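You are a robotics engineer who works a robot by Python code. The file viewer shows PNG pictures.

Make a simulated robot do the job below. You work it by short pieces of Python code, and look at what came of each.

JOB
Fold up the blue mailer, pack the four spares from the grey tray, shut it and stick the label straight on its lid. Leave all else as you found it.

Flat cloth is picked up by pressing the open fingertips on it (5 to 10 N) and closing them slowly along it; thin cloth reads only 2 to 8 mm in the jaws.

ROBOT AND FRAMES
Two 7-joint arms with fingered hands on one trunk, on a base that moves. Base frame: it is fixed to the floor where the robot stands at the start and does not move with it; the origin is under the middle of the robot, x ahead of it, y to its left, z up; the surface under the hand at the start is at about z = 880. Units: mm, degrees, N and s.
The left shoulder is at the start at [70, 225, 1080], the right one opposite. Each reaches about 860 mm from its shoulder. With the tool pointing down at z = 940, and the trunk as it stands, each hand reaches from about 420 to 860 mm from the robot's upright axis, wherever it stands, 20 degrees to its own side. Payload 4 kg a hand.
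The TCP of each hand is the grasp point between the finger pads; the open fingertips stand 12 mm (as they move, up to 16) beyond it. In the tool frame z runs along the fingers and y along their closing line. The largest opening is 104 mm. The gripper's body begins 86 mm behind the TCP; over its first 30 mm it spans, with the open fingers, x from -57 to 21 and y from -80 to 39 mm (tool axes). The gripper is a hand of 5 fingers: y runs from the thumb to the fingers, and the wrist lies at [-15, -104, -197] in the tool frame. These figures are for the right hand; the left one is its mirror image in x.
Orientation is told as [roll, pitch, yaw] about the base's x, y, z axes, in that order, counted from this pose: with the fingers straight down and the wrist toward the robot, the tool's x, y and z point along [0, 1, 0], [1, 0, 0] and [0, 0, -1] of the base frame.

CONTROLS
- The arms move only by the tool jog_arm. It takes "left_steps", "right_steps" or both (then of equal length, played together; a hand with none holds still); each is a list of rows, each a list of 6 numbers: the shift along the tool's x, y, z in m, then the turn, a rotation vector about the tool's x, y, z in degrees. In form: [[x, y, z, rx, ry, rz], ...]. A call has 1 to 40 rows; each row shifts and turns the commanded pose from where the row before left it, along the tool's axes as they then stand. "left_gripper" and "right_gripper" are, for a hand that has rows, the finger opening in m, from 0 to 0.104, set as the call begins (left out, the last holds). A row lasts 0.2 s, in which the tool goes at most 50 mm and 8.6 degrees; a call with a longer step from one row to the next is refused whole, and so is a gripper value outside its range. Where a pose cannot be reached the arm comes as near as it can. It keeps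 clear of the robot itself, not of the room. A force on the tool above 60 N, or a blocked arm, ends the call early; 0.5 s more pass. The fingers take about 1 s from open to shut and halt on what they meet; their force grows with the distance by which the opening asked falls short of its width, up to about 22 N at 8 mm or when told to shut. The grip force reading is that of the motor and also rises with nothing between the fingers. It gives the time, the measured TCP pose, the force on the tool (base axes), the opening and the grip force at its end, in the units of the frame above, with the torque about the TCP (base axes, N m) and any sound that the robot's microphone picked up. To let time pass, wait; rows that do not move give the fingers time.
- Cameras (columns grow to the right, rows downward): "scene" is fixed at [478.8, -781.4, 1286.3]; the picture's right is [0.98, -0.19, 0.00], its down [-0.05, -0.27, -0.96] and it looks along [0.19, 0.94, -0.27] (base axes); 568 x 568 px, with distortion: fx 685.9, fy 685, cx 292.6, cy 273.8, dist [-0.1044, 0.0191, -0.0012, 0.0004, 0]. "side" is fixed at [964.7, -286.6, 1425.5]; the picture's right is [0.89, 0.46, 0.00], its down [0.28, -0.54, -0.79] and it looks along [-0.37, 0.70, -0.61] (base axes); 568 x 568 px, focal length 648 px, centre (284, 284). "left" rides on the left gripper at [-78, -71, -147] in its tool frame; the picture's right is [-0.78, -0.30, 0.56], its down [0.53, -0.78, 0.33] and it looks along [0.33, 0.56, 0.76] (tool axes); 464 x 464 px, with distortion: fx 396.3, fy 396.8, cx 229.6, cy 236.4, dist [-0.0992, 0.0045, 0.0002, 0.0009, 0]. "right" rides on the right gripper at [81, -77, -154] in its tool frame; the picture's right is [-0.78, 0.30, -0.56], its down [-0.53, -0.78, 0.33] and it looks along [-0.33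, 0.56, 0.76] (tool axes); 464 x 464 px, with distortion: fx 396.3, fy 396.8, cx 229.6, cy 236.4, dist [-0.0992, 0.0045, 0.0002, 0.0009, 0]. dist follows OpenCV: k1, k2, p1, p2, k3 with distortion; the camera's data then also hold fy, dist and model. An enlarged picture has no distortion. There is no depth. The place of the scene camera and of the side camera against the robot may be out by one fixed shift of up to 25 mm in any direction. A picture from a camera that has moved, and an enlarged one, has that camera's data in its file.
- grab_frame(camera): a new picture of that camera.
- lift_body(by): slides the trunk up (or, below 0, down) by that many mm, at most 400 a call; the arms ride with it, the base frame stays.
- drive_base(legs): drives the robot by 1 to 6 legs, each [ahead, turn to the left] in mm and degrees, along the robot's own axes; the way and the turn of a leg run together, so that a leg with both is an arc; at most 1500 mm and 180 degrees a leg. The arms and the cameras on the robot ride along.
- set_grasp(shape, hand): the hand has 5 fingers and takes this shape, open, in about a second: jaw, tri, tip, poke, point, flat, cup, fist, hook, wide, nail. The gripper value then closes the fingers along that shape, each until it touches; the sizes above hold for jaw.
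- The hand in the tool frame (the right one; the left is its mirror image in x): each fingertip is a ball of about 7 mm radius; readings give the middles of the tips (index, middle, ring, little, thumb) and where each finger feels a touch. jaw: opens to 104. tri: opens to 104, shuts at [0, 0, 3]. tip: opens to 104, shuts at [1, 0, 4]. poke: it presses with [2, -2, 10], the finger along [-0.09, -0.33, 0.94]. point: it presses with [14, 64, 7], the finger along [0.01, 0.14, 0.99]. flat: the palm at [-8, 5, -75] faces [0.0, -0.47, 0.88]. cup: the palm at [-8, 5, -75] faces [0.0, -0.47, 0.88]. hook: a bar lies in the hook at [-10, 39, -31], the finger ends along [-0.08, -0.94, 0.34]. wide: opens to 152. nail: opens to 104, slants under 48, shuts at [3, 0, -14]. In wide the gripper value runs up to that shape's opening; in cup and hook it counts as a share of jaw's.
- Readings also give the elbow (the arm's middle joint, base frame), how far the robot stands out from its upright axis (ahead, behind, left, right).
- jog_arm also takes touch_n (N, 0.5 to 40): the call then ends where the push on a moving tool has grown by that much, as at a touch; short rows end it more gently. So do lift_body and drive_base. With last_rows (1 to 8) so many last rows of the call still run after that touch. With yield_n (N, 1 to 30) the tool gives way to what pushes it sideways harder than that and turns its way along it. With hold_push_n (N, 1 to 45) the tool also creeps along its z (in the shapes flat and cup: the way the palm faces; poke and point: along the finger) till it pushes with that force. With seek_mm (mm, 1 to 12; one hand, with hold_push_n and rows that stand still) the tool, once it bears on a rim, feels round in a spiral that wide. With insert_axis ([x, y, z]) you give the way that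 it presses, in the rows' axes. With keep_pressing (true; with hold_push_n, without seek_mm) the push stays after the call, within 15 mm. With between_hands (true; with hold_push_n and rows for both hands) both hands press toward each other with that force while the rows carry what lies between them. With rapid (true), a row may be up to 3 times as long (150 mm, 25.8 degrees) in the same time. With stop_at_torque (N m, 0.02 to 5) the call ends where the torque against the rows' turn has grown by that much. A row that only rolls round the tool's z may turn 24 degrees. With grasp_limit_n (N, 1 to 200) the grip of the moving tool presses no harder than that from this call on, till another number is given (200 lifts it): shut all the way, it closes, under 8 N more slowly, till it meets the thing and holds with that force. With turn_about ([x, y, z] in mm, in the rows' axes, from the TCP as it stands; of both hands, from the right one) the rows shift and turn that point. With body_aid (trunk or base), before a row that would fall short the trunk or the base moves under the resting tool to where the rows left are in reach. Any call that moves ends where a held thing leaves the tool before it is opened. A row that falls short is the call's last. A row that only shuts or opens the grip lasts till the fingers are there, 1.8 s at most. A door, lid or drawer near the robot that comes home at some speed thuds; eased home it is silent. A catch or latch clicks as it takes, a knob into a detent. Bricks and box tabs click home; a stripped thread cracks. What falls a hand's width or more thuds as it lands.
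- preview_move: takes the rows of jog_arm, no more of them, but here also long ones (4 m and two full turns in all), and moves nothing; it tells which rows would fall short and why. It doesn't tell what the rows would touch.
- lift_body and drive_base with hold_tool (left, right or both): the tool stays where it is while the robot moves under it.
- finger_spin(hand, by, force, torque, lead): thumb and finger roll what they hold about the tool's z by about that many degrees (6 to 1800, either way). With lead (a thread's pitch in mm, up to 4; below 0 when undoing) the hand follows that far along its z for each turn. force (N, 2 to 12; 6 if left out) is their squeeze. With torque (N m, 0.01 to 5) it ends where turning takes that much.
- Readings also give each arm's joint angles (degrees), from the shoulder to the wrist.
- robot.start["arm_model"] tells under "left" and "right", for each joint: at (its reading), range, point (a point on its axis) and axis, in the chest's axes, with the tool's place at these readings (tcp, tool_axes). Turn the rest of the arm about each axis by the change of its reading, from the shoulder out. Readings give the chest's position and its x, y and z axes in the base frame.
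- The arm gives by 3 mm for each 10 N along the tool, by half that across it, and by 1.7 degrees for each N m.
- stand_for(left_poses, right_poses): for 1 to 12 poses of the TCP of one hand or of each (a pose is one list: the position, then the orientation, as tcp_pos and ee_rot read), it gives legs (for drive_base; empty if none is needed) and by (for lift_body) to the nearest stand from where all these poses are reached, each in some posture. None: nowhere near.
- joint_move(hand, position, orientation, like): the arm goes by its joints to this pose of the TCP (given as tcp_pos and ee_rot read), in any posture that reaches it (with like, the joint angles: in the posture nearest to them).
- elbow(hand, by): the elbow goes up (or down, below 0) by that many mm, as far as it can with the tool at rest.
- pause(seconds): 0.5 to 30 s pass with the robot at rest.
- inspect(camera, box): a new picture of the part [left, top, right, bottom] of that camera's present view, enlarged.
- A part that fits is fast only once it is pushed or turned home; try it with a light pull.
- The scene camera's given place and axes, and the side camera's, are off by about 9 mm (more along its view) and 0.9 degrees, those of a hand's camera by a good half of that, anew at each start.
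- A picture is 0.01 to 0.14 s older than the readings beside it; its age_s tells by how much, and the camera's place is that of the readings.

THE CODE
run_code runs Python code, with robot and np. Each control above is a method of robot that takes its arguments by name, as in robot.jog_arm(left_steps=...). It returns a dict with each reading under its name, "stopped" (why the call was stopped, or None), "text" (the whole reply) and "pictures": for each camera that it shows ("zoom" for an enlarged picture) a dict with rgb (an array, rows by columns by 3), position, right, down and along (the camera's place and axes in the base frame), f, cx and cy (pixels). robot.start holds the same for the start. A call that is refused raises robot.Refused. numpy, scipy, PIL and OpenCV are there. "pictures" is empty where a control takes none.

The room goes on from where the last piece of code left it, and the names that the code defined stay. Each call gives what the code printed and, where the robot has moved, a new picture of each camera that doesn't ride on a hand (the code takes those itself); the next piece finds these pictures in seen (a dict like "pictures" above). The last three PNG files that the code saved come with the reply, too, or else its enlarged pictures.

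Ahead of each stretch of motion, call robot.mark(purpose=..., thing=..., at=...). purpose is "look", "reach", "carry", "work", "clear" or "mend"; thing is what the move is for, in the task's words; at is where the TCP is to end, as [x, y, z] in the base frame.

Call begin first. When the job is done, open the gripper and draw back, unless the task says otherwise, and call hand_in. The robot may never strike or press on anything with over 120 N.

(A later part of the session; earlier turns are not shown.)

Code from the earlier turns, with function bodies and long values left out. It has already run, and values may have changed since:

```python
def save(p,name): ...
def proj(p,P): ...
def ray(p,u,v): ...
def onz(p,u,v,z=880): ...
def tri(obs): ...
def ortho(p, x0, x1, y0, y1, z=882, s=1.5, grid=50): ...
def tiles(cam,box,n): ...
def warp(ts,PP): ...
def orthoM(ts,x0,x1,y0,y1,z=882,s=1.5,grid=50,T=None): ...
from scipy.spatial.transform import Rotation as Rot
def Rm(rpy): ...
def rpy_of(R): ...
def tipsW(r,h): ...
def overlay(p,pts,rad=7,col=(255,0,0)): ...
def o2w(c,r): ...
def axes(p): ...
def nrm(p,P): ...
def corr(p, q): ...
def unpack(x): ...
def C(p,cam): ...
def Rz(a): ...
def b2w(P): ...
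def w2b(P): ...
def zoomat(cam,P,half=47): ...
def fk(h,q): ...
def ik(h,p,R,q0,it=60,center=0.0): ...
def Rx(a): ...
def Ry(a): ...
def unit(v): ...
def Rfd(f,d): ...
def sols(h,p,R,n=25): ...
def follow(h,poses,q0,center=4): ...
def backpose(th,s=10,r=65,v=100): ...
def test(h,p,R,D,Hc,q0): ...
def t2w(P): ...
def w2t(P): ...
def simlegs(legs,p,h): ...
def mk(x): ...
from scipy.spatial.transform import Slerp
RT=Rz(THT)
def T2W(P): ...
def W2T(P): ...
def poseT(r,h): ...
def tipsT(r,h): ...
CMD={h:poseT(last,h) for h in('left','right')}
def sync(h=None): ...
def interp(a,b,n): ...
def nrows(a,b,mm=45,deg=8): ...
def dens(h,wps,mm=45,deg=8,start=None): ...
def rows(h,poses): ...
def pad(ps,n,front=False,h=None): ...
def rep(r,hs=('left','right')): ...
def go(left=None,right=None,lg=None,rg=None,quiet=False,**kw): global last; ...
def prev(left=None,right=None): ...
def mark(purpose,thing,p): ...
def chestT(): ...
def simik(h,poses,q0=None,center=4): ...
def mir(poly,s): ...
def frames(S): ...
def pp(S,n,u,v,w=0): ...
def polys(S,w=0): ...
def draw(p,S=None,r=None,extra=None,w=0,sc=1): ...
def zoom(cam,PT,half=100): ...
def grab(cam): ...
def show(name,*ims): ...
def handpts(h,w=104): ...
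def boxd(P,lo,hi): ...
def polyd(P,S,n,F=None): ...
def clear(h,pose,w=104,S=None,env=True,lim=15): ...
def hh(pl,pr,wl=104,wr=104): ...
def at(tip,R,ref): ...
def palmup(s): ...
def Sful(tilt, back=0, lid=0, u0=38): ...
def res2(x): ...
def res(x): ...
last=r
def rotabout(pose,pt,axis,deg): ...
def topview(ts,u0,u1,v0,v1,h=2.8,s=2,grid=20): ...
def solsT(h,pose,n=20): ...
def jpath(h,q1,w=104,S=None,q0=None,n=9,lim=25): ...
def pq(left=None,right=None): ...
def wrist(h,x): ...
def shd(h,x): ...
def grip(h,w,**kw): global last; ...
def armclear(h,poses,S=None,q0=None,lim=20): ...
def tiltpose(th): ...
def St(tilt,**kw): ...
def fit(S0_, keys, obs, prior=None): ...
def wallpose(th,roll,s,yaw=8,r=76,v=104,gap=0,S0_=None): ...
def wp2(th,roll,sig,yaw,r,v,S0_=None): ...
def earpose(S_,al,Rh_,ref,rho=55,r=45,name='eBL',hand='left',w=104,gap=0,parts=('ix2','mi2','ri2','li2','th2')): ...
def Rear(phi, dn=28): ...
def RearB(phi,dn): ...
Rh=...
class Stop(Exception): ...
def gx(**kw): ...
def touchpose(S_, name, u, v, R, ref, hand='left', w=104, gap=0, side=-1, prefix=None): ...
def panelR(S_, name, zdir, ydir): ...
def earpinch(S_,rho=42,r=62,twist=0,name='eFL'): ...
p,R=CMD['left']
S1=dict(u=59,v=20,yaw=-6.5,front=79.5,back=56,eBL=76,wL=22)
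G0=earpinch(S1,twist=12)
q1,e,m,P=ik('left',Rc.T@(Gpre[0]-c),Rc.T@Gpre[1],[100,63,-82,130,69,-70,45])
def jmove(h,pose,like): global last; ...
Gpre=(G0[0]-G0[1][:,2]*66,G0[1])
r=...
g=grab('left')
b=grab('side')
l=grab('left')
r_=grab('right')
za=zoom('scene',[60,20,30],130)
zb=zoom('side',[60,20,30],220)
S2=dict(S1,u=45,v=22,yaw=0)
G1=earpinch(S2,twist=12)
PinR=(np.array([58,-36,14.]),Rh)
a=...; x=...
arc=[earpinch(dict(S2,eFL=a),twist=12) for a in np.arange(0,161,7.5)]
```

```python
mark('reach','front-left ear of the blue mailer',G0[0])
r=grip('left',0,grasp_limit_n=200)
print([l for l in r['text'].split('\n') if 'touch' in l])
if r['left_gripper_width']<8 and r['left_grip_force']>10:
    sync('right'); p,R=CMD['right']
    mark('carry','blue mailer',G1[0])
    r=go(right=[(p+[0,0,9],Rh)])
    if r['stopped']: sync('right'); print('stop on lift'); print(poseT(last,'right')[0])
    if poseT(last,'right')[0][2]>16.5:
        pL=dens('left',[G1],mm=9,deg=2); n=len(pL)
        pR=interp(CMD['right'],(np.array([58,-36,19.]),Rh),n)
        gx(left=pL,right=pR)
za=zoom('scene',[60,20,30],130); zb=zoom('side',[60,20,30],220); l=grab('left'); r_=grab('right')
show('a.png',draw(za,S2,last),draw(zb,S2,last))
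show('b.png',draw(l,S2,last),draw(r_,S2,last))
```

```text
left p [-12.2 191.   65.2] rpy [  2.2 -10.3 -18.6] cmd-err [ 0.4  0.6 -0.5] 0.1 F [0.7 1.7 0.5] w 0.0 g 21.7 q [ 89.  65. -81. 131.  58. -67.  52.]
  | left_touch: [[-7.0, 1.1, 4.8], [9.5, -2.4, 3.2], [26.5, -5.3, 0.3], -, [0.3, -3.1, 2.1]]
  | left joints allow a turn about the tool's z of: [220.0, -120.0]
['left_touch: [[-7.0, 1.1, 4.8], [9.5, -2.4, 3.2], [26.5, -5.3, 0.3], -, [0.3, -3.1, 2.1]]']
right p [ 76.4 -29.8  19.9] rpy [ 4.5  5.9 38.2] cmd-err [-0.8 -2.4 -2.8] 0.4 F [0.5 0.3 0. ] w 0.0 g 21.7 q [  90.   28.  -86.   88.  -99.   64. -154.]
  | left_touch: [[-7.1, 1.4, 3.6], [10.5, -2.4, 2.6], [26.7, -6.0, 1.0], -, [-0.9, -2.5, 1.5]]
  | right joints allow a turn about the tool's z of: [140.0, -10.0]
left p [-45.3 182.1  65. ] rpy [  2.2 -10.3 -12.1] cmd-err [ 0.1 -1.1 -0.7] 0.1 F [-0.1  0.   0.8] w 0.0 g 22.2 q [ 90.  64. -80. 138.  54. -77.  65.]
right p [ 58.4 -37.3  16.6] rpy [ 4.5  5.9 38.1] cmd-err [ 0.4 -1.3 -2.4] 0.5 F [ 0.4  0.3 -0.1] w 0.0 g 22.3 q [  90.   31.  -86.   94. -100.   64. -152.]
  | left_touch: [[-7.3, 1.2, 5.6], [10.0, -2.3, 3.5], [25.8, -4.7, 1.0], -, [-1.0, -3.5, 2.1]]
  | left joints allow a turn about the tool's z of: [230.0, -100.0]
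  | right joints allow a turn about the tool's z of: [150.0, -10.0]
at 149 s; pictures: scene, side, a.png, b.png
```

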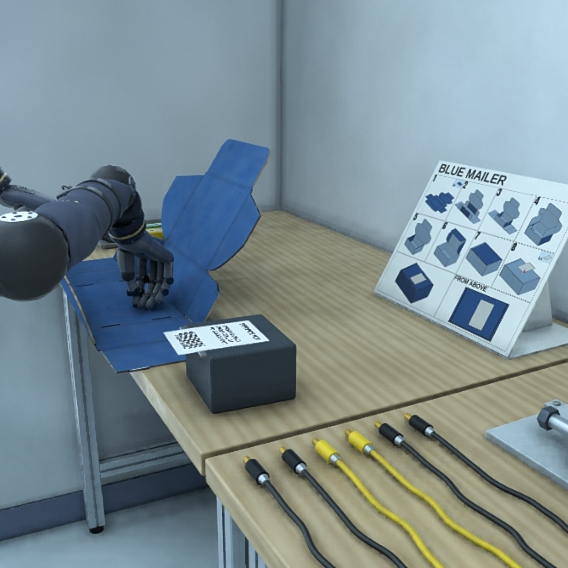

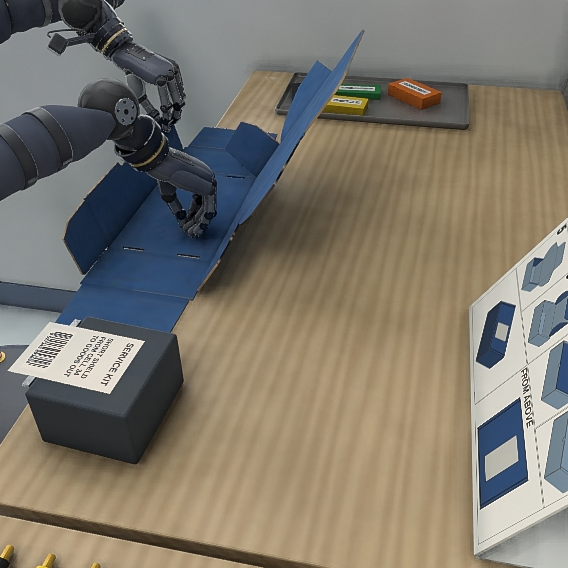

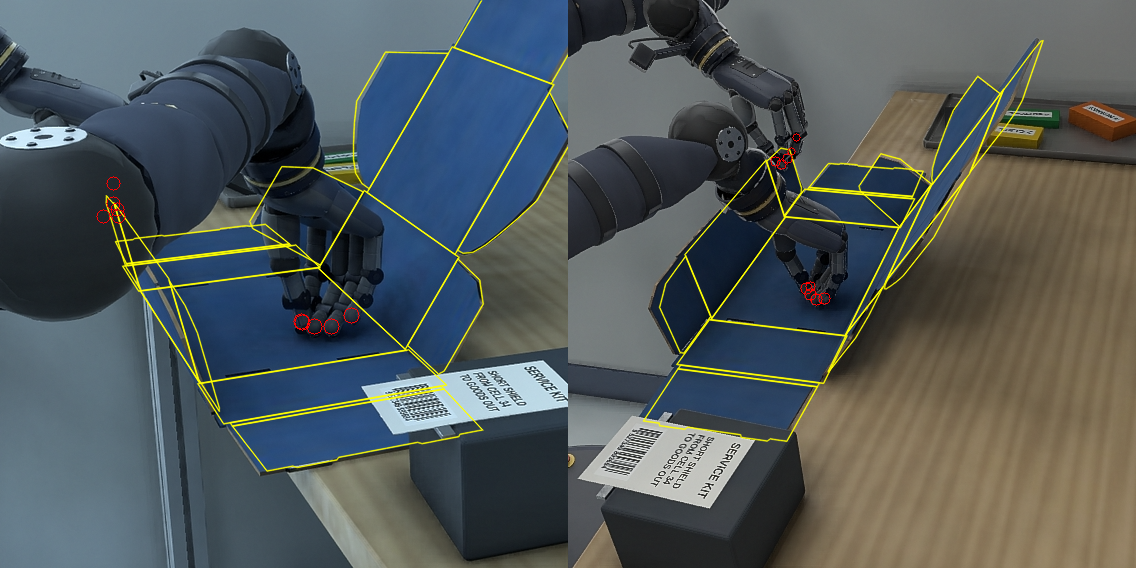

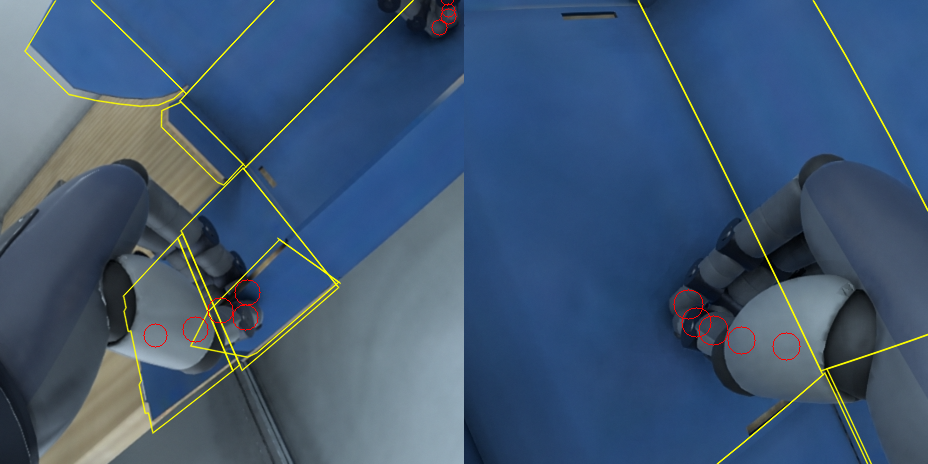

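```python
mark('work','base of the blue mailer (hold down)',[58,-37,14])
gx(right=[(np.array([57,-36.5,12.]),Rh),(np.array([55,-37.5,5.]),Rh),(np.array([53,-38.5,-1.]),Rh)])
arc=[earpinch(dict(S2,eFL=a),twist=12) for a in np.linspace(0,148,21)[1:]]
back=[earpinch(dict(S2,eFL=a),twist=12) for a in np.linspace(148,82,10)[1:]]
mark('work','front-left ear of the blue mailer',back[-1][0])
gx(left=arc); rep(last,['right'])
l1=grab('left'); zb1=zoom('side',[0,100,40],90); r1=last
gx(left=back); rep(last,['right'])
l2=grab('left'); zb2=zoom('side',[0,100,40],90)
show('a.png',draw(l1,dict(S2,eFL=148),r1),draw(zb1,dict(S2,eFL=148),r1))
show('b.png',draw(l2,dict(S2,eFL=82),last),draw(zb2,dict(S2,eFL=82),last))
```

```text
right p [ 56.8 -38.7  15.1] rpy [ 4.6  4.1 38. ] cmd-err [ 3.8 -0.2 16.1] 1.5 F [ 7.4  1.3 26.7] w 0.0 g 22.5 q [  89.   32.  -86.   95. -102.   62. -150.]
  | left_touch: [[-6.3, 1.0, 5.4], [9.4, -2.5, 2.8], [25.6, -5.5, 0.6], -, [0.3, -4.5, 2.0]]
  | right_touch: [[2.7, 6.9, 7.9], -, -, -, -]
  | right joints allow a turn about the tool's z of: [160.0, -10.0]
left p [-24.8 106.5  72. ] rpy [   3.7    9.9 -159.4] cmd-err [-1.2  0.9  2.2] 0.2 F [-0.5 -0.9  3.2] w 0.0 g 21.8 q [  93.   29.  -79.   84.  119. -104.  -98.]
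  | left_touch: [[-7.1, 1.6, 3.0], [9.8, 31.6, -14.3], -, -, [-0.1, -4.3, 3.2]]
  | right_touch: [[3.2, 7.1, 7.6], -, -, -, -]
  | left joints allow a turn about the tool's z of: [90.0, -250.0]
right p [ 56.6 -38.7  15.1] rpy [ 4.6  4.  38. ] cmd-err [ 3.6 -0.2 16.1] 1.6 F [ 6.7  1.  26.3] w 0.0 g 22.3 q [  90.   32.  -87.   95. -101.   62. -151.]
  | left_touch: [[-7.1, 1.6, 3.0], [9.8, 31.6, -14.3], -, -, [-0.1, -4.3, 3.2]]
  | right_touch: [[3.2, 7.1, 7.6], -, -, -, -]
  | left joints allow a turn about the tool's z of: [90.0, -250.0]
left p [ -4.  146.2  73.9] rpy [ 10.9   0.6 -93.7] cmd-err [ 0.5 -0.8  0.6] 0.5 F [ 0.7 -2.1  2.5] w 0.0 g 22.2 q [ 90.  52. -77. 103. 111. -69. -48.]
  | left_touch: [[-7.4, 0.8, 4.9], [8.7, -2.6, 2.5], [25.3, -7.9, -0.9], -, [0.0, -4.0, 1.5]]
  | right_touch: [[3.3, 7.3, 8.4], -, -, -, -]
  | left joints allow a turn about the tool's z of: [140.0, -190.0]
right p [ 56.6 -38.7  15.1] rpy [ 4.7  3.9 37.9] cmd-err [ 3.6 -0.2 16.1] 1.7 F [ 5.7  2.2 27.1] w 0.0 g 22.3 q [  90.   32.  -87.   95. -101.   61. -150.]
  | left_touch: [[-7.4, 0.8, 4.9], [8.7, -2.6, 2.5], [25.3, -7.9, -0.9], -, [0.0, -4.0, 1.5]]
  | right_touch: [[3.3, 7.3, 8.4], -, -, -, -]
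  | left joints allow a turn about the tool's z of: [140.0, -190.0]
at 157 s; pictures: scene, side, a.png, b.png
```

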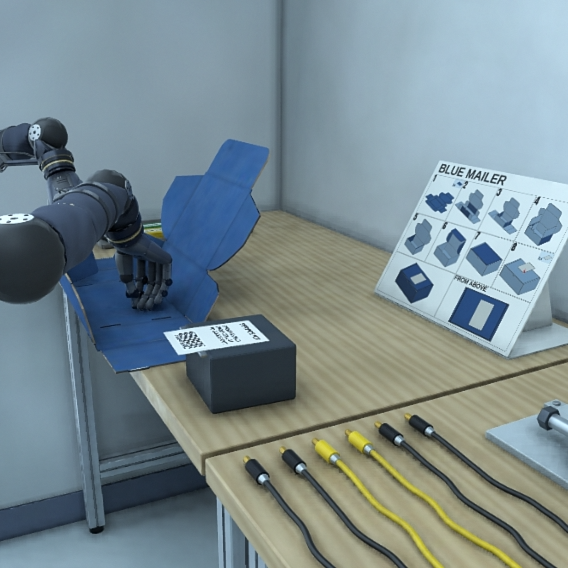

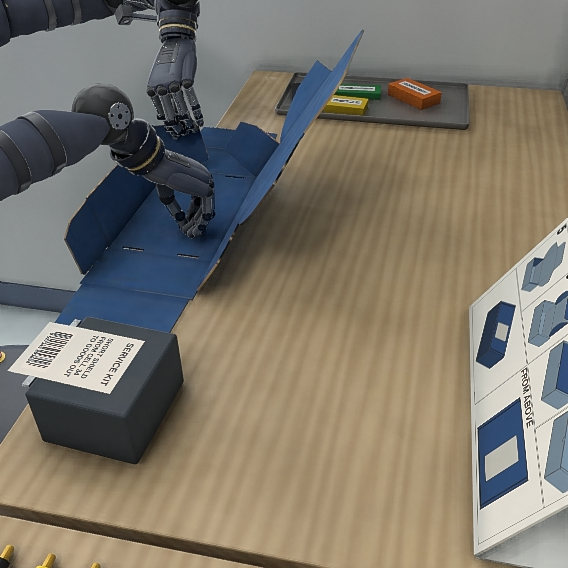

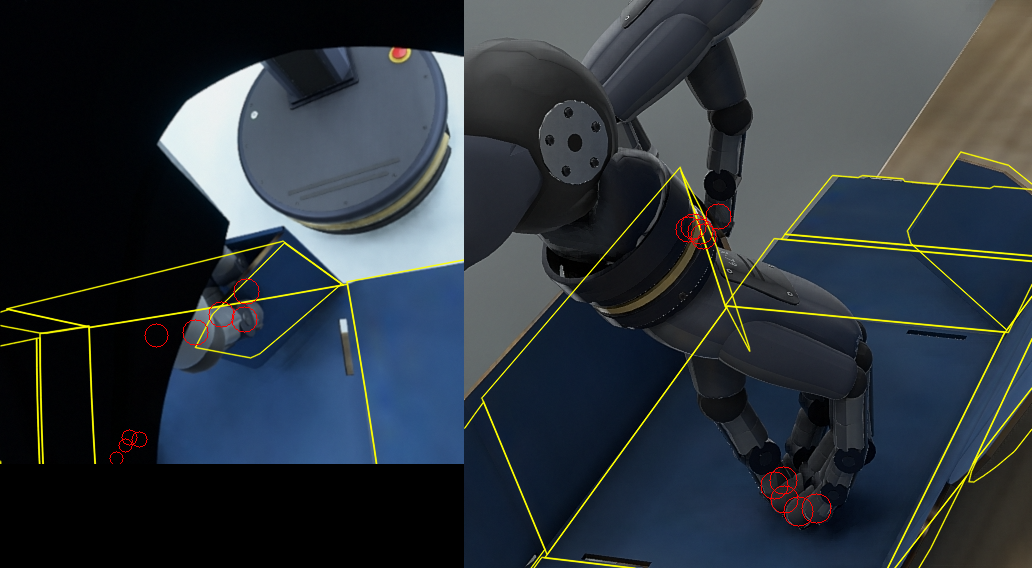

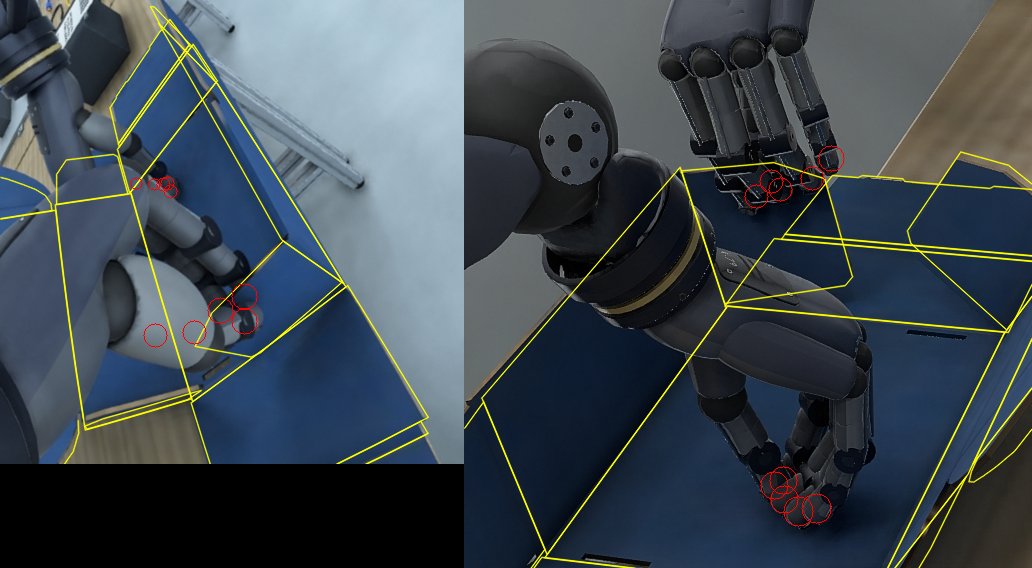

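```python
S3=dict(S2,u=44.5,yaw=-0.5,front=78,eFL=77)
def cornerpinch(S_,gam=45,lead=0,u=-60,d=271,side='L'):
    sv=1 if side=='L' else -1; n='in'+side; g=np.radians(gam)
    R=panelR(S_,n,[np.cos(g),-sv*np.sin(g),0],[0,0,1]); ax=frames(S_)['base'][0]@np.array([sv,0,0.])
    R=Rot.from_rotvec(ax*np.radians(lead)).as_matrix()@R
    return (pp(S_,n,u,sv*d,0),R)
def sideS(S_,o,b,side='L',k=0.6): return dict(S_,**{'out'+side:o,'rim'+side:b*k,'in'+side:b*(1-k)})
from scipy.interpolate import PchipInterpolator as PC
def sched(tab,n):
    tab=np.array(tab,float); return PC(tab[:,0],tab[:,1:])(np.linspace(tab[0,0],tab[-1,0],n+1))
# t, outer, bend, lead
TAB=[[0,0,0,0],[2,7,4,5],[5,16,20,14],[10,32,50,10],[16,52,84,0],[19,75,66,-3],[22,92,48,-3]]
for gam in (40,50):
    K=sched(TAB,22); path=[cornerpinch(sideS(S3,o,b),gam,ld) for o,b,ld in K]
    x0=path[0]; print('gam',gam,x0[0].round(),rpy_of(x0[1]).round(),clear('left',x0,36,S3),clear('left',x0,3,S3))
    p,R=CMD['left']
    W=[(p+[0,3,32],R),(np.array([-45,250,95.]),Rz(25)@Rx(-45)@Rm([0,0,-90])),(x0[0]-x0[1][:,2]*45+[0,0,8],x0[1]),x0]
    ap=dens('left',W)
    o=simik('left',ap+path[1:])
    print([shd('left',x) for x in (ap+path)[::3]])
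    for i,x in enumerate(ap):
        c=clear('left',x,36,S3,lim=10)
        if c: print('  ap',i,c)
    for (o_,b,ld),x in list(zip(K,path))[2::2]:
        print(round(o_),round(b),x[0].round(),hh(x,poseT(last,'right'),3,0),{k:v for k,v in clear('left',x,3,sideS(S3,o_,b),lim=12).items() if k!='inL'})
    print(len(ap),pq(left=ap)); print(pq(left=(ap+path[1:])[1::2]+[path[-1]]))
```

```text
solution.py:74: UserWarning: Gimbal lock detected. Setting third angle to zero since it is not possible to uniquely determine all angles.
gam 40 [-13. 294.   1.] [-40. -90.   0.] {'table': (4, 'th2')} {'table': (3, 'mi2'), 'inL': (0, 'ix2')}
left ik maxerr 0.0 min margin 11 end q [111.  31. -93. 123.  72. -86. -31.] min elbow h -126
[436, 409, 396, 396, 425, 463, 456, 399, 345, 309, 299, 314, 331, 341]
  ap 16 {'table': (4, 'th2')}
7 4 [-13. 292.  24.] (294, 'ix2', 'ix0') {'table': (10, 'th2')}
13 14 [-13. 284.  50.] (280, 'mi0', 'cam0') {}
19 26 [-13. 270.  75.] (245, 'mi0', 'cam0') {}
26 38 [-14. 250.  96.] (211, 'mi0', 'cam0') {}
32 50 [-14. 226. 110.] (177, 'mi0', 'cam0') {}
38 64 [-14. 199. 117.] (141, 'ri0', 'cam0') {}
44 78 [-14. 172. 116.] (98, 'li0', 'cam0') {}
52 84 [-14. 151. 115.] (67, 'li0', 'cam0') {'front': (11, 'ix0'), 'eFL': (10, 'ix2')}
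67 73 [-15. 128. 122.] (42, 'li0', 'cam0') {}
81 60 [-15. 107. 126.] (22, 'li0', 'cam0') {}
92 48 [-15.  92. 128.] (8, 'li0', 'cam0') {}
17 every row is in reach
every row is in reach
gam 50 [-13. 294.   1.] [-50. -90.   0.] {'table': (4, 'th2')} {'table': (3, 'mi2'), 'inL': (0, 'ix2')}
left ik maxerr 0.0 min margin 11 end q [116.  27. -97. 116.  82. -86. -29.] min elbow h -119
[436, 409, 396, 412, 468, 495, 466, 403, 357, 332, 335, 353, 370]
  ap 12 {'inL': (8, 'th2')}
  ap 15 {'table': (4, 'th2')}
7 4 [-13. 292.  24.] (295, 'ix2', 'ix0') {'table': (11, 'th2')}
13 14 [-13. 284.  50.] (282, 'mi0', 'cam0') {}
19 26 [-13. 270.  75.] (246, 'mi0', 'cam0') {}
26 38 [-14. 250.  96.] (211, 'mi0', 'cam0') {}
32 50 [-14. 226. 110.] (177, 'mi0', 'cam0') {}
38 64 [-14. 199. 117.] (138, 'ri0', 'cam0') {}
44 78 [-14. 172. 116.] (96, 'li0', 'cam0') {}
52 84 [-14. 151. 115.] (63, 'p30', 'cam0') {'eFL': (10, 'ix2')}
67 73 [-15. 128. 122.] (38, 'p30', 'cam0') {}
81 60 [-15. 107. 126.] (18, 'p30', 'cam0') {}
92 48 [-15.  92. 128.] (4, 'li0', 'cam0') {}
16 every row is in reach
every row is in reach
at 157 s; pictures: scene, side
```

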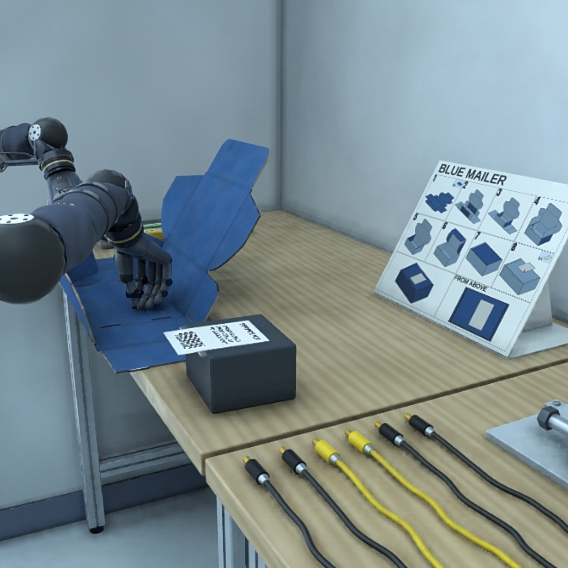

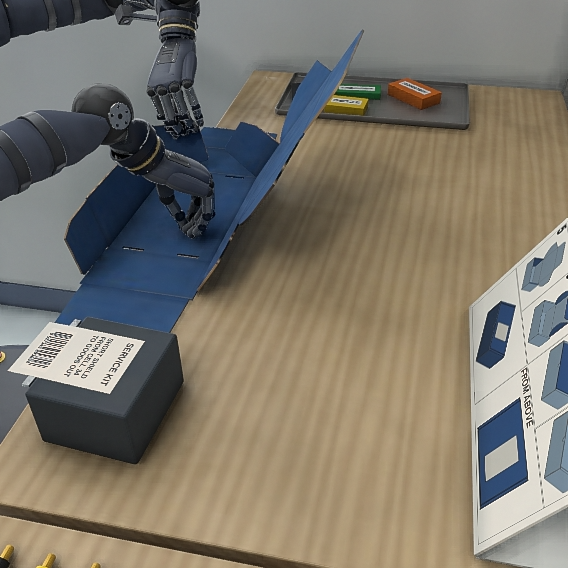

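```python
import warnings; warnings.filterwarnings('ignore')
def flow(h,wps,mm=45,deg=8,start=None,it=3,f=0.25):
    P=[start or CMD[h]]+[(np.asarray(w[0],float),w[1]) for w in wps]
    def mix(a,b,t): return (a[0]*(1-t)+b[0]*t,Slerp([0,1],Rot.from_matrix([a[1],b[1]]))(t).as_matrix())
    for _ in range(it):
        if len(P)<3: break
        Q=[P[0]]
        for i,(a,b) in enumerate(zip(P[:-1],P[1:])):
            if i>0: Q.append(mix(a,b,f))
            if i<len(P)-2: Q.append(mix(a,b,1-f))
        P=Q+[P[-1]]
    c=np.r_[0,np.cumsum([max(np.linalg.norm(b[0]-a[0])/mm,np.degrees(Rot.from_matrix(a[1].T@b[1]).magnitude())/deg,1e-9) for a,b in zip(P[:-1],P[1:])])]
    n=max(1,int(np.ceil(c[-1]-1e-6))); out=[]
    for s in np.linspace(0,c[-1],n+1)[1:]:
        i=min(np.searchsorted(c,s,side='right')-1,len(P)-2); out.append(mix(P[i],P[i+1],float(np.clip((s-c[i])/(c[i+1]-c[i]),0,1))))
    return out
def chk(h,path,w,S,lim=8,skip=()):
    for i,x in enumerate(path):
        c={k:v for k,v in clear(h,x,w,S,lim=lim).items() if k not in skip}
        if c: print('  ',h,i,x[0].round(),c)
x0=cornerpinch(S3,42); pre=(x0[0]-x0[1][:,2]*40,x0[1])
p,R=CMD['left']
ap=[CMD['left']]+flow('left',[(p+[0,3,45],R),(np.array([-50,265,95.]),Rz(25)@Rx(-50)@Rm([0,0,-90])),(pre[0]+[-12,10,15],x0[1]),pre],it=2)
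chk('left',ap,36,S3); print(len(ap),pq(left=ap))
mark('reach','left side panel of the blue mailer',x0[0])
gx(left=ap,lg=36); rep(last,['right'])
l=grab('left'); zb=zoom('side',[20,220,20],90)
show('a.png',draw(l,S3,last,sc=1.5),draw(zb,S3,last))
```

```text
15 every row is in reach
left p [-42.9 323.4   1.9] rpy [147.2 -89.9 170.3] cmd-err [-0.2  2.9  0.5] 0.1 F [-0.2  0.1  0.4] w 37.0 g 0.1 q [ -2.  11.  34.  93. 137. -74. -93.]
  | right_touch: [[3.0, 6.9, 7.2], -, -, -, -]
  | left joints allow a turn about the tool's z of: [110.0, -120.0]
right p [ 56.5 -38.7  15.1] rpy [ 4.7  3.9 37.9] cmd-err [ 3.5 -0.2 16.1] 1.7 F [ 6.1  0.9 27.2] w 0.0 g 22.0 q [  90.   32.  -87.   95. -101.   62. -151.]
  | right_touch: [[3.0, 6.9, 7.2], -, -, -, -]
  | left joints allow a turn about the tool's z of: [110.0, -120.0]
at 163 s; pictures: scene, side, a.png
```

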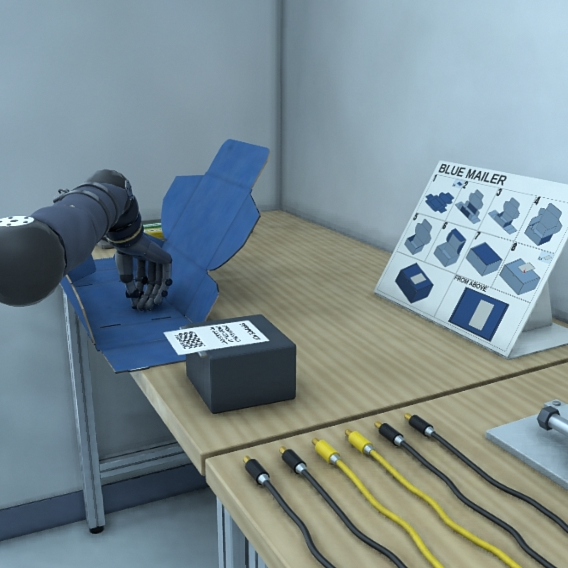

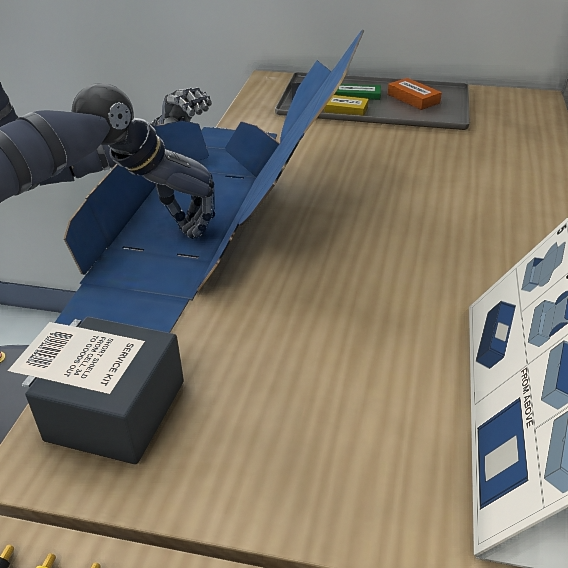

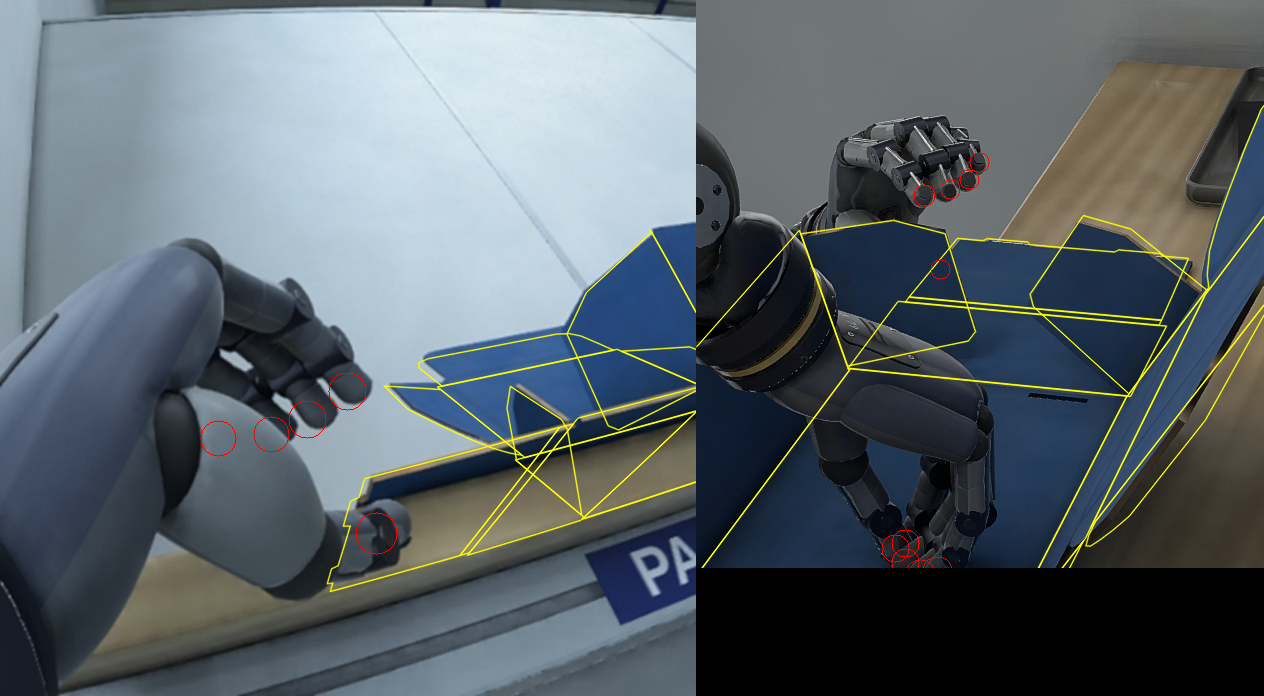

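```python
def rebase(h):
    # free-air bookkeeping: take the measured pose as the commanded one
    sync(h)
rebase('left')
TAB=[[0,0,0,0],[2,7,4,5],[5,16,20,14],[10,32,50,10],[16,52,84,0],[19,70,66,-7],[22,85,45,-14]]
K=sched(TAB,22); path=[cornerpinch(sideS(S3,o,b),42,ld) for o,b,ld in K]
ap=dens('left',[x0],mm=22)
print(pq(left=ap+path[1:])); print(hh(path[-1],poseT(last,'right'),3,0))
gx(left=ap)
r=grip('left',0)
l=grab('left'); zb=zoom('side',[20,220,20],90)
show('a.png',draw(l,S3,last,sc=1.5),draw(zb,S3,last))
```

```text
every row is in reach
(46, 'ri0', 'cam0')
left p [-14.8 291.    1.2] rpy [160.4 -89.9 157.3] cmd-err [-1.6 -2.5 -0.2] 0.2 F [-1.6  1.2  0.7] w 36.9 g 0.0 q [  1.   8.  30.  92. 134. -71. -95.]
  | left_touch: [-, -, -, -, [5.1, -27.1, 11.0]]
  | right_touch: [[3.1, 6.5, 8.2], -, -, -, -]
  | left joints allow a turn about the tool's z of: [110.0, -220.0]
left p [-14.5 290.9   1.3] rpy [ 130.4  -89.8 -172.7] cmd-err [-1.3 -2.6 -0.1] 0.3 F [0.3 1.7 0.9] w 0.0 g 21.4 q [  1.   8.  30.  92. 134. -71. -95.]
  | left_touch: [[-6.9, 1.5, 3.9], [10.8, 0.8, 4.2], [26.9, 0.8, 0.0], [43.1, -1.7, -12.1], [-1.0, -1.8, 2.9]]
  | right_touch: [[3.3, 7.1, 8.2], -, -, -, -]
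  | left joints allow a turn about the tool's z of: [110.0, -220.0]
at 166 s; pictures: scene, side, a.png
```

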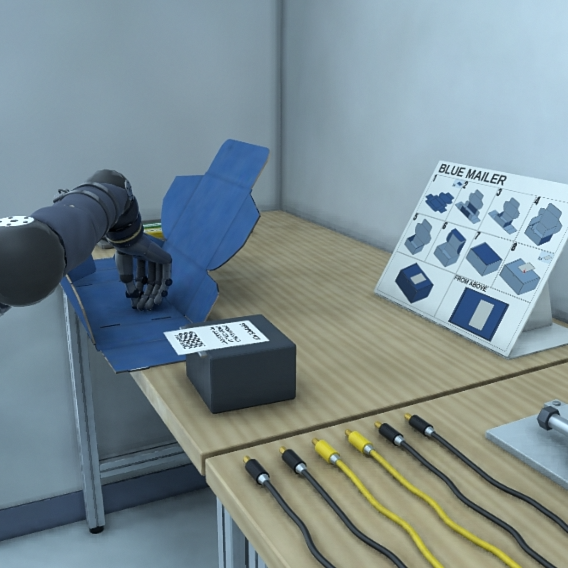

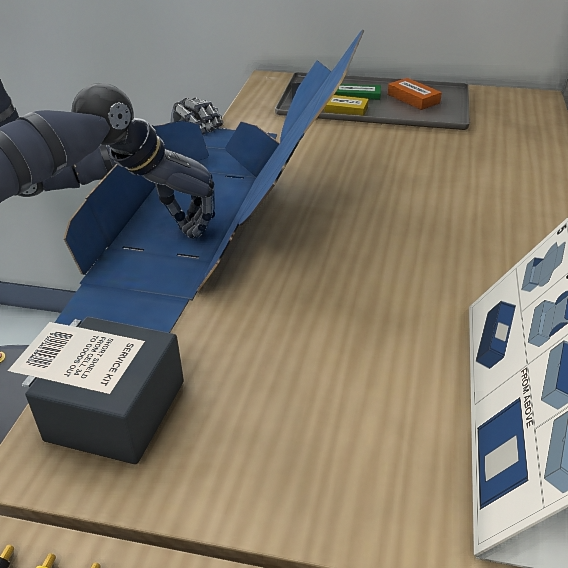

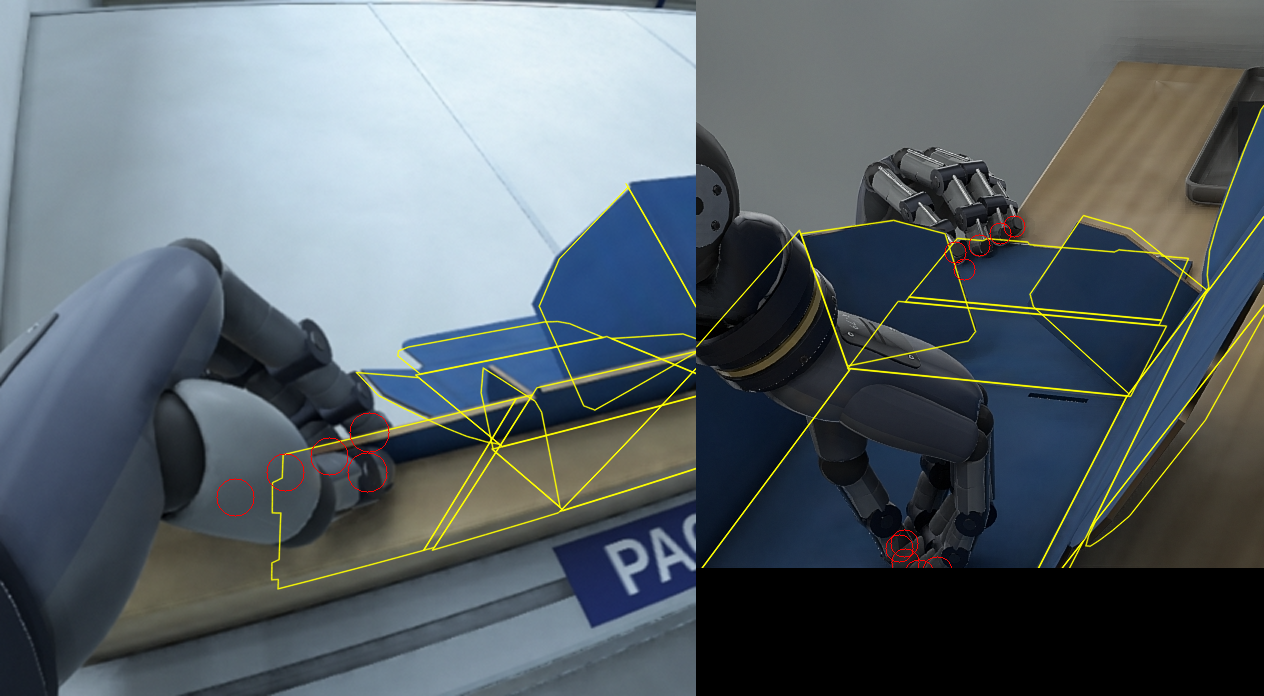

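```python
sync('left'); Rb,tb=frames(S3)['inL']; q=Rb.T@(CMD['left'][0]-tb); print(q.round(1))
path=[cornerpinch(sideS(S3,o,b),42,ld,u=q[0],d=q[1]) for o,b,ld in K]
mark('work','left side wall of the blue mailer',path[-1][0])
gx(left=path[1:11]); rep(last,['right'])
l1=grab('left'); zb1=zoom('side',[40,170,60],90); r1=last
show('a.png',draw(l1,sideS(S3,*K[10][:2]),r1,sc=1.2),draw(zb1,sideS(S3,*K[10][:2]),r1))
F=np.linalg.norm(last['left_contact_force'])
if F<9 and last['left_grip_force']>15:
    gx(left=path[11:17])
    l2=grab('left'); zb2=zoom('side',[40,170,60],90); r2=last
    show('b.png',draw(l2,sideS(S3,*K[16][:2]),r2,sc=1.2),draw(zb2,sideS(S3,*K[16][:2]),r2))
    if np.linalg.norm(last['left_contact_force'])<9:
        gx(left=path[17:]); rep(last,['right'])
        l3=grab('left'); zb3=zoom('side',[40,170,60],90)
        show('c.png',draw(l3,sideS(S3,*K[22][:2]),last,sc=1.2),draw(zb3,sideS(S3,*K[22][:2]),last))
```

```text
[-61.3 268.4  -0.1]
Traceback (most recent call last):
  File "code87", line 5, in <module>
    gx(left=path[1:11]); rep(last,['right'])
    ~~^^^^^^^^^^^^^^^^^
  File "code67", line 4, in gx
    r=go(**kw)
  File "code14", line 46, in go
    r=robot.jog_arm(**a,**kw); last=r
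Refused: row 3 steps farther than a row can; nothing moved
at 166 s; pictures: scene, side
```

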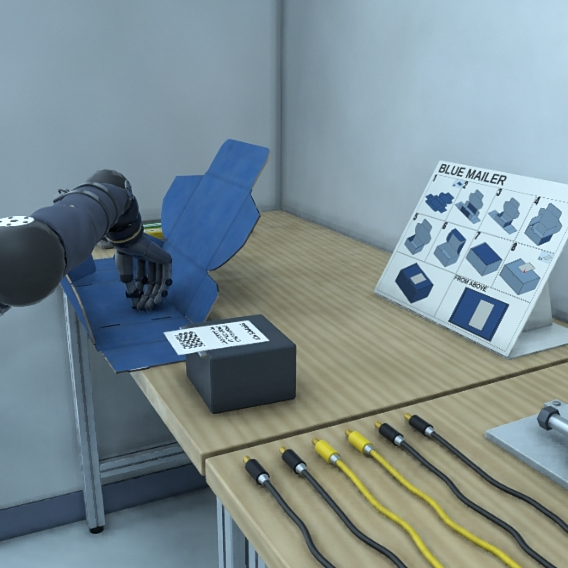

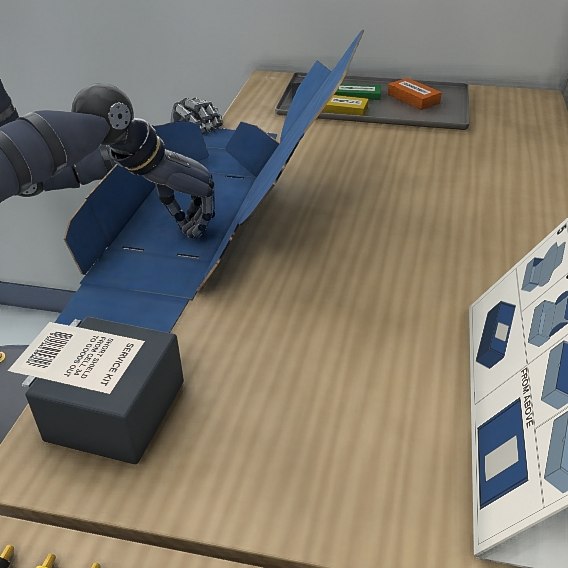

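```python
def rs(h,path,mm=20,deg=7): return flow(h,path,mm,deg,it=0)
gx(left=rs('left',path[1:11])); rep(last,['right'])
l1=grab('left'); zb1=zoom('side',[40,170,60],90); r1=last
show('a.png',draw(l1,sideS(S3,*K[10][:2]),r1,sc=1.2),draw(zb1,sideS(S3,*K[10][:2]),r1))
F=np.linalg.norm(last['left_contact_force'])
if F<9 and last['left_grip_force']>15:
    gx(left=rs('left',path[11:17]))
    l2=grab('left'); zb2=zoom('side',[40,170,60],90); r2=last
    show('b.png',draw(l2,sideS(S3,*K[16][:2]),r2,sc=1.2),draw(zb2,sideS(S3,*K[16][:2]),r2))
    if np.linalg.norm(last['left_contact_force'])<9:
        gx(left=rs('left',path[17:])); rep(last,['right'])
        l3=grab('left'); zb3=zoom('side',[40,170,60],90)
        show('c.png',draw(l3,sideS(S3,*K[22][:2]),last,sc=1.2),draw(zb3,sideS(S3,*K[22][:2]),last))
```

```text
left p [-14.8 227.2 108.4] rpy [ 48.2   2.2 -90.5] cmd-err [0.2 1.7 0.6] 0.3 F [-1.3  1.6  1.2] w 0.0 g 21.8 q [ 35.  56.  -9. 128.  80. -74. -60.]
  | left_touch: [[-8.9, 1.9, 5.1], [10.6, -1.2, 4.2], [26.4, -4.1, -0.1], -, [-2.7, -2.2, 2.2]]
  | right_touch: [[3.2, 7.3, 8.2], -, -, -, -]
  | left joints allow a turn about the tool's z of: [210.0, -60.0]
right p [ 56.3 -37.3  14.5] rpy [ 4.6  4.1 38. ] cmd-err [ 3.3  1.2 15.5] 1.5 F [ 6.1  0.6 27. ] w 0.0 g 22.0 q [  90.   32.  -87.   95. -101.   62. -151.]
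  | left_touch: [[-8.9, 1.9, 5.1], [10.6, -1.2, 4.2], [26.4, -4.1, -0.1], -, [-2.7, -2.2, 2.2]]
  | right_touch: [[3.2, 7.3, 8.2], -, -, -, -]
  | left joints allow a turn about the tool's z of: [210.0, -60.0]
left p [-16.9 153.  113.1] rpy [ 48.1  46.7 -90.6] cmd-err [-1.3  0.5  0.4] 0.7 F [-5.3  3.7  3.8] w 0.0 g 22.2 q [  78.   36.  -59.  127.   59. -109.  -48.]
  | left_touch: [[-2.4, -0.6, 3.5], [9.2, -0.2, 4.0], [27.6, -1.5, -0.7], -, [0.1, -3.0, 2.2]]
  | right_touch: [[2.9, 6.5, 8.4], -, -, -, -]
  | left joints allow a turn about the tool's z of: [190.0, -60.0]
left p [-17.7 112.4 134.9] rpy [ 48.   26.9 -90.9] cmd-err [-1.7  0.2  1.2] 1.0 F [-7.7  2.3  4.7] w 0.0 g 22.1 q [ 80.  39. -56. 127.  66. -93. -38.]
  | left_touch: [[-8.7, -1.6, 2.8], [10.5, 0.1, 2.8], [28.6, 1.1, 0.0], -, [0.2, -4.6, 3.2]]
  | right_touch: [[3.3, 6.8, 8.4], -, -, -, -]
  | left joints allow a turn about the tool's z of: [190.0, -170.0]
right p [ 55.7 -37.6  14.7] rpy [ 4.6  4.  37.9] cmd-err [ 2.7  0.9 15.7] 1.6 F [ 6.7  1.1 25.6] w 0.0 g 21.9 q [  89.   32.  -87.   95. -102.   61. -150.]
  | left_touch: [[-8.7, -1.6, 2.8], [10.5, 0.1, 2.8], [28.6, 1.1, 0.0], -, [0.2, -4.6, 3.2]]
  | right_touch: [[3.3, 6.8, 8.4], -, -, -, -]
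  | left joints allow a turn about the tool's z of: [190.0, -170.0]
at 173 s; pictures: scene, side, a.png, b.png, c.png
```

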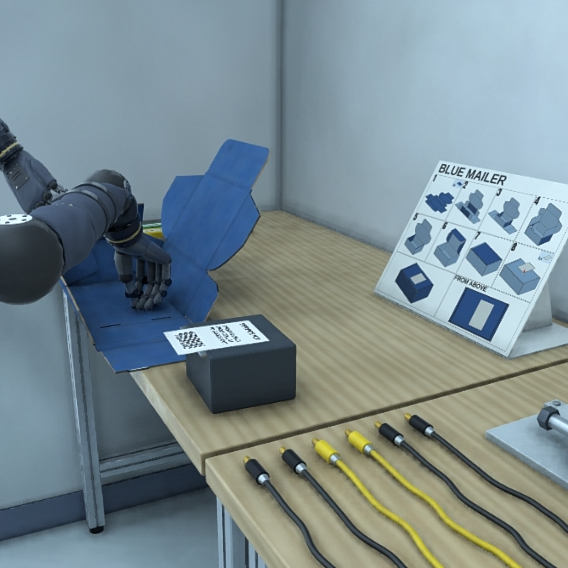

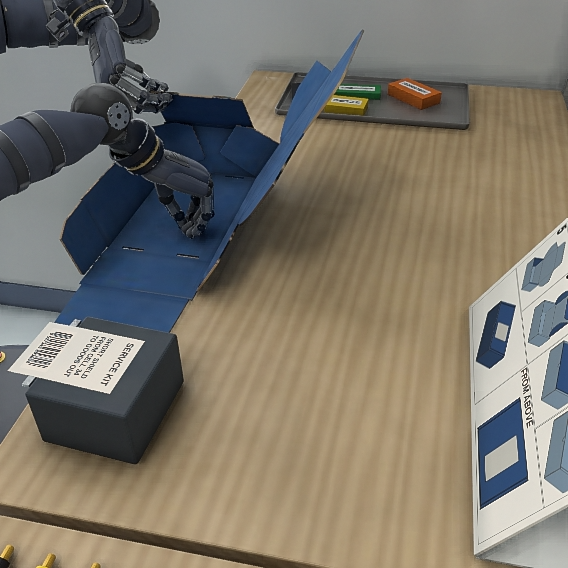

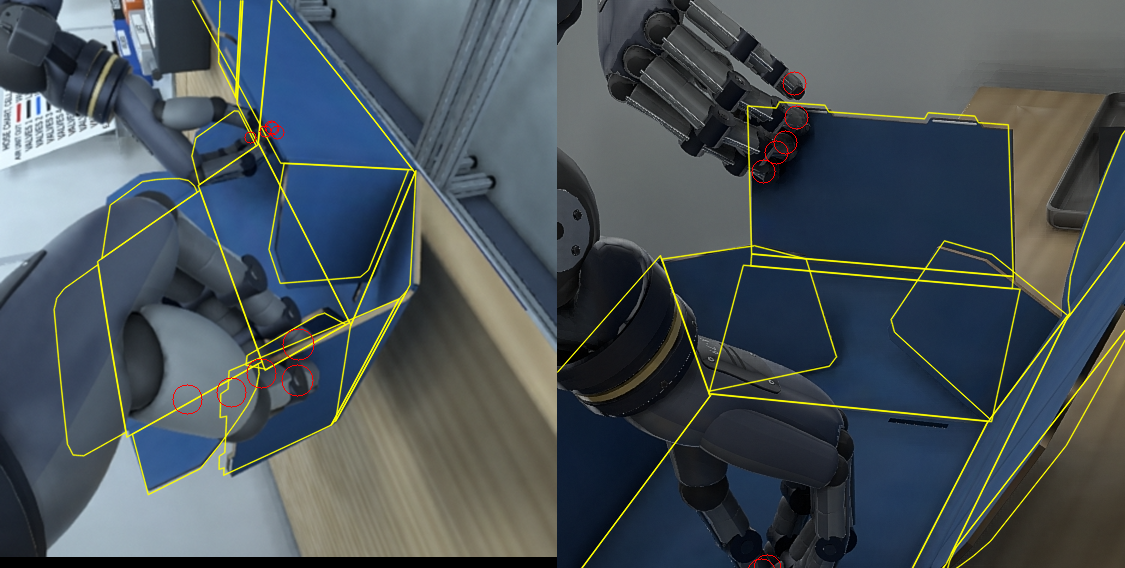

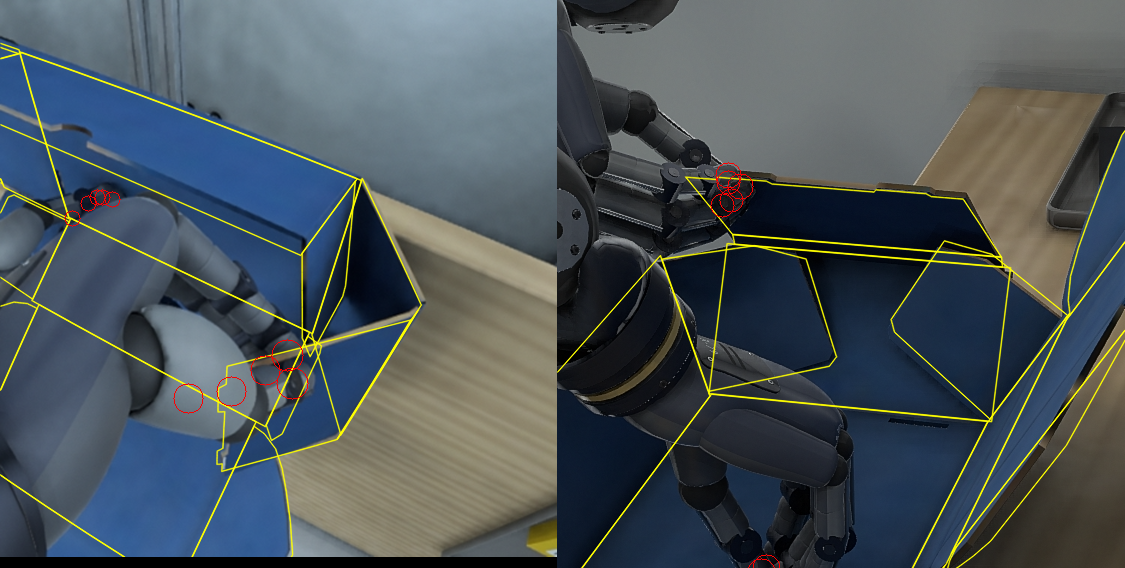

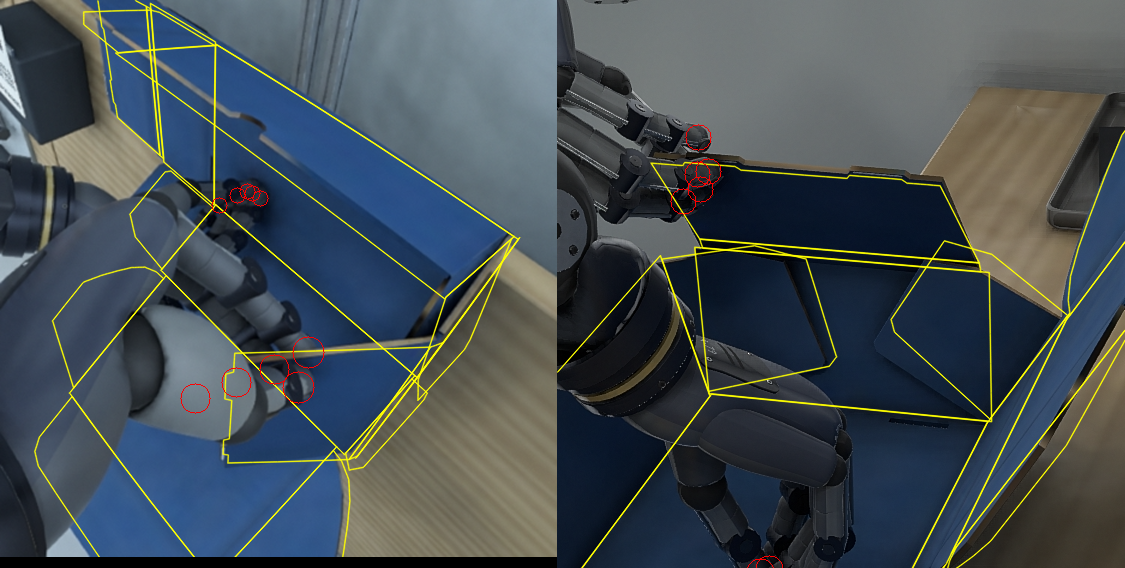

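```python
back=[cornerpinch(sideS(S3,o,45),42,-14,u=q[0]-1.5,d=q[1]) for o in np.linspace(85,52,7)[1:]]
def Rs(sig,a,side='L'):
    return Rz(a)@Rx(-sig)@Rm([0,0,-90]) if side=='L' else Rz(-a)@Rx(sig)@Rm([0,0,90])
IX50=np.array([-5.9,32,4.2]); TH50=np.array([-0.5,-33,2.8])
def bT(S_,u,v,h): return Rz(S_['yaw'])@np.array([u,v,0.])+[S_['u'],S_['v'],h]
pre2=at(bT(S3,-2,228,138),Rs(40,20),IX50)
xb=back[-1]
up=(xb[0]+[-6,2,48],Slerp([0,1],Rot.from_matrix([xb[1],pre2[1]]))(0.25).as_matrix())
up2=at(bT(S3,-20,215,180),Rs(36,25),IX50)
tr=[xb]+flow('left',[up,up2,pre2],start=xb,it=2,mm=35)
for Sx in (sideS(S3,44,45),sideS(S3,36,36),sideS(S3,52,45)):
    print('--'); chk('left',tr[1:],50,Sx,lim=6)
print(pq(left=rs('left',back)+tr),len(tr)); simik('left',back+tr); print([shd('left',x) for x in tr], armclear('left',back+tr,S3))
```

```text
--
--
   left 7 [ 41. 278. 121.] {'inL': (4, 'ix2')}
--
every row is in reach 9
left ik maxerr 0.0 min margin 14 end q [ 45.  57. -20.  85. 128. -72. -58.] min elbow h 83
[311, 330, 351, 373, 395, 417, 441, 471, 498] {}
at 173 s; pictures: scene, side
```

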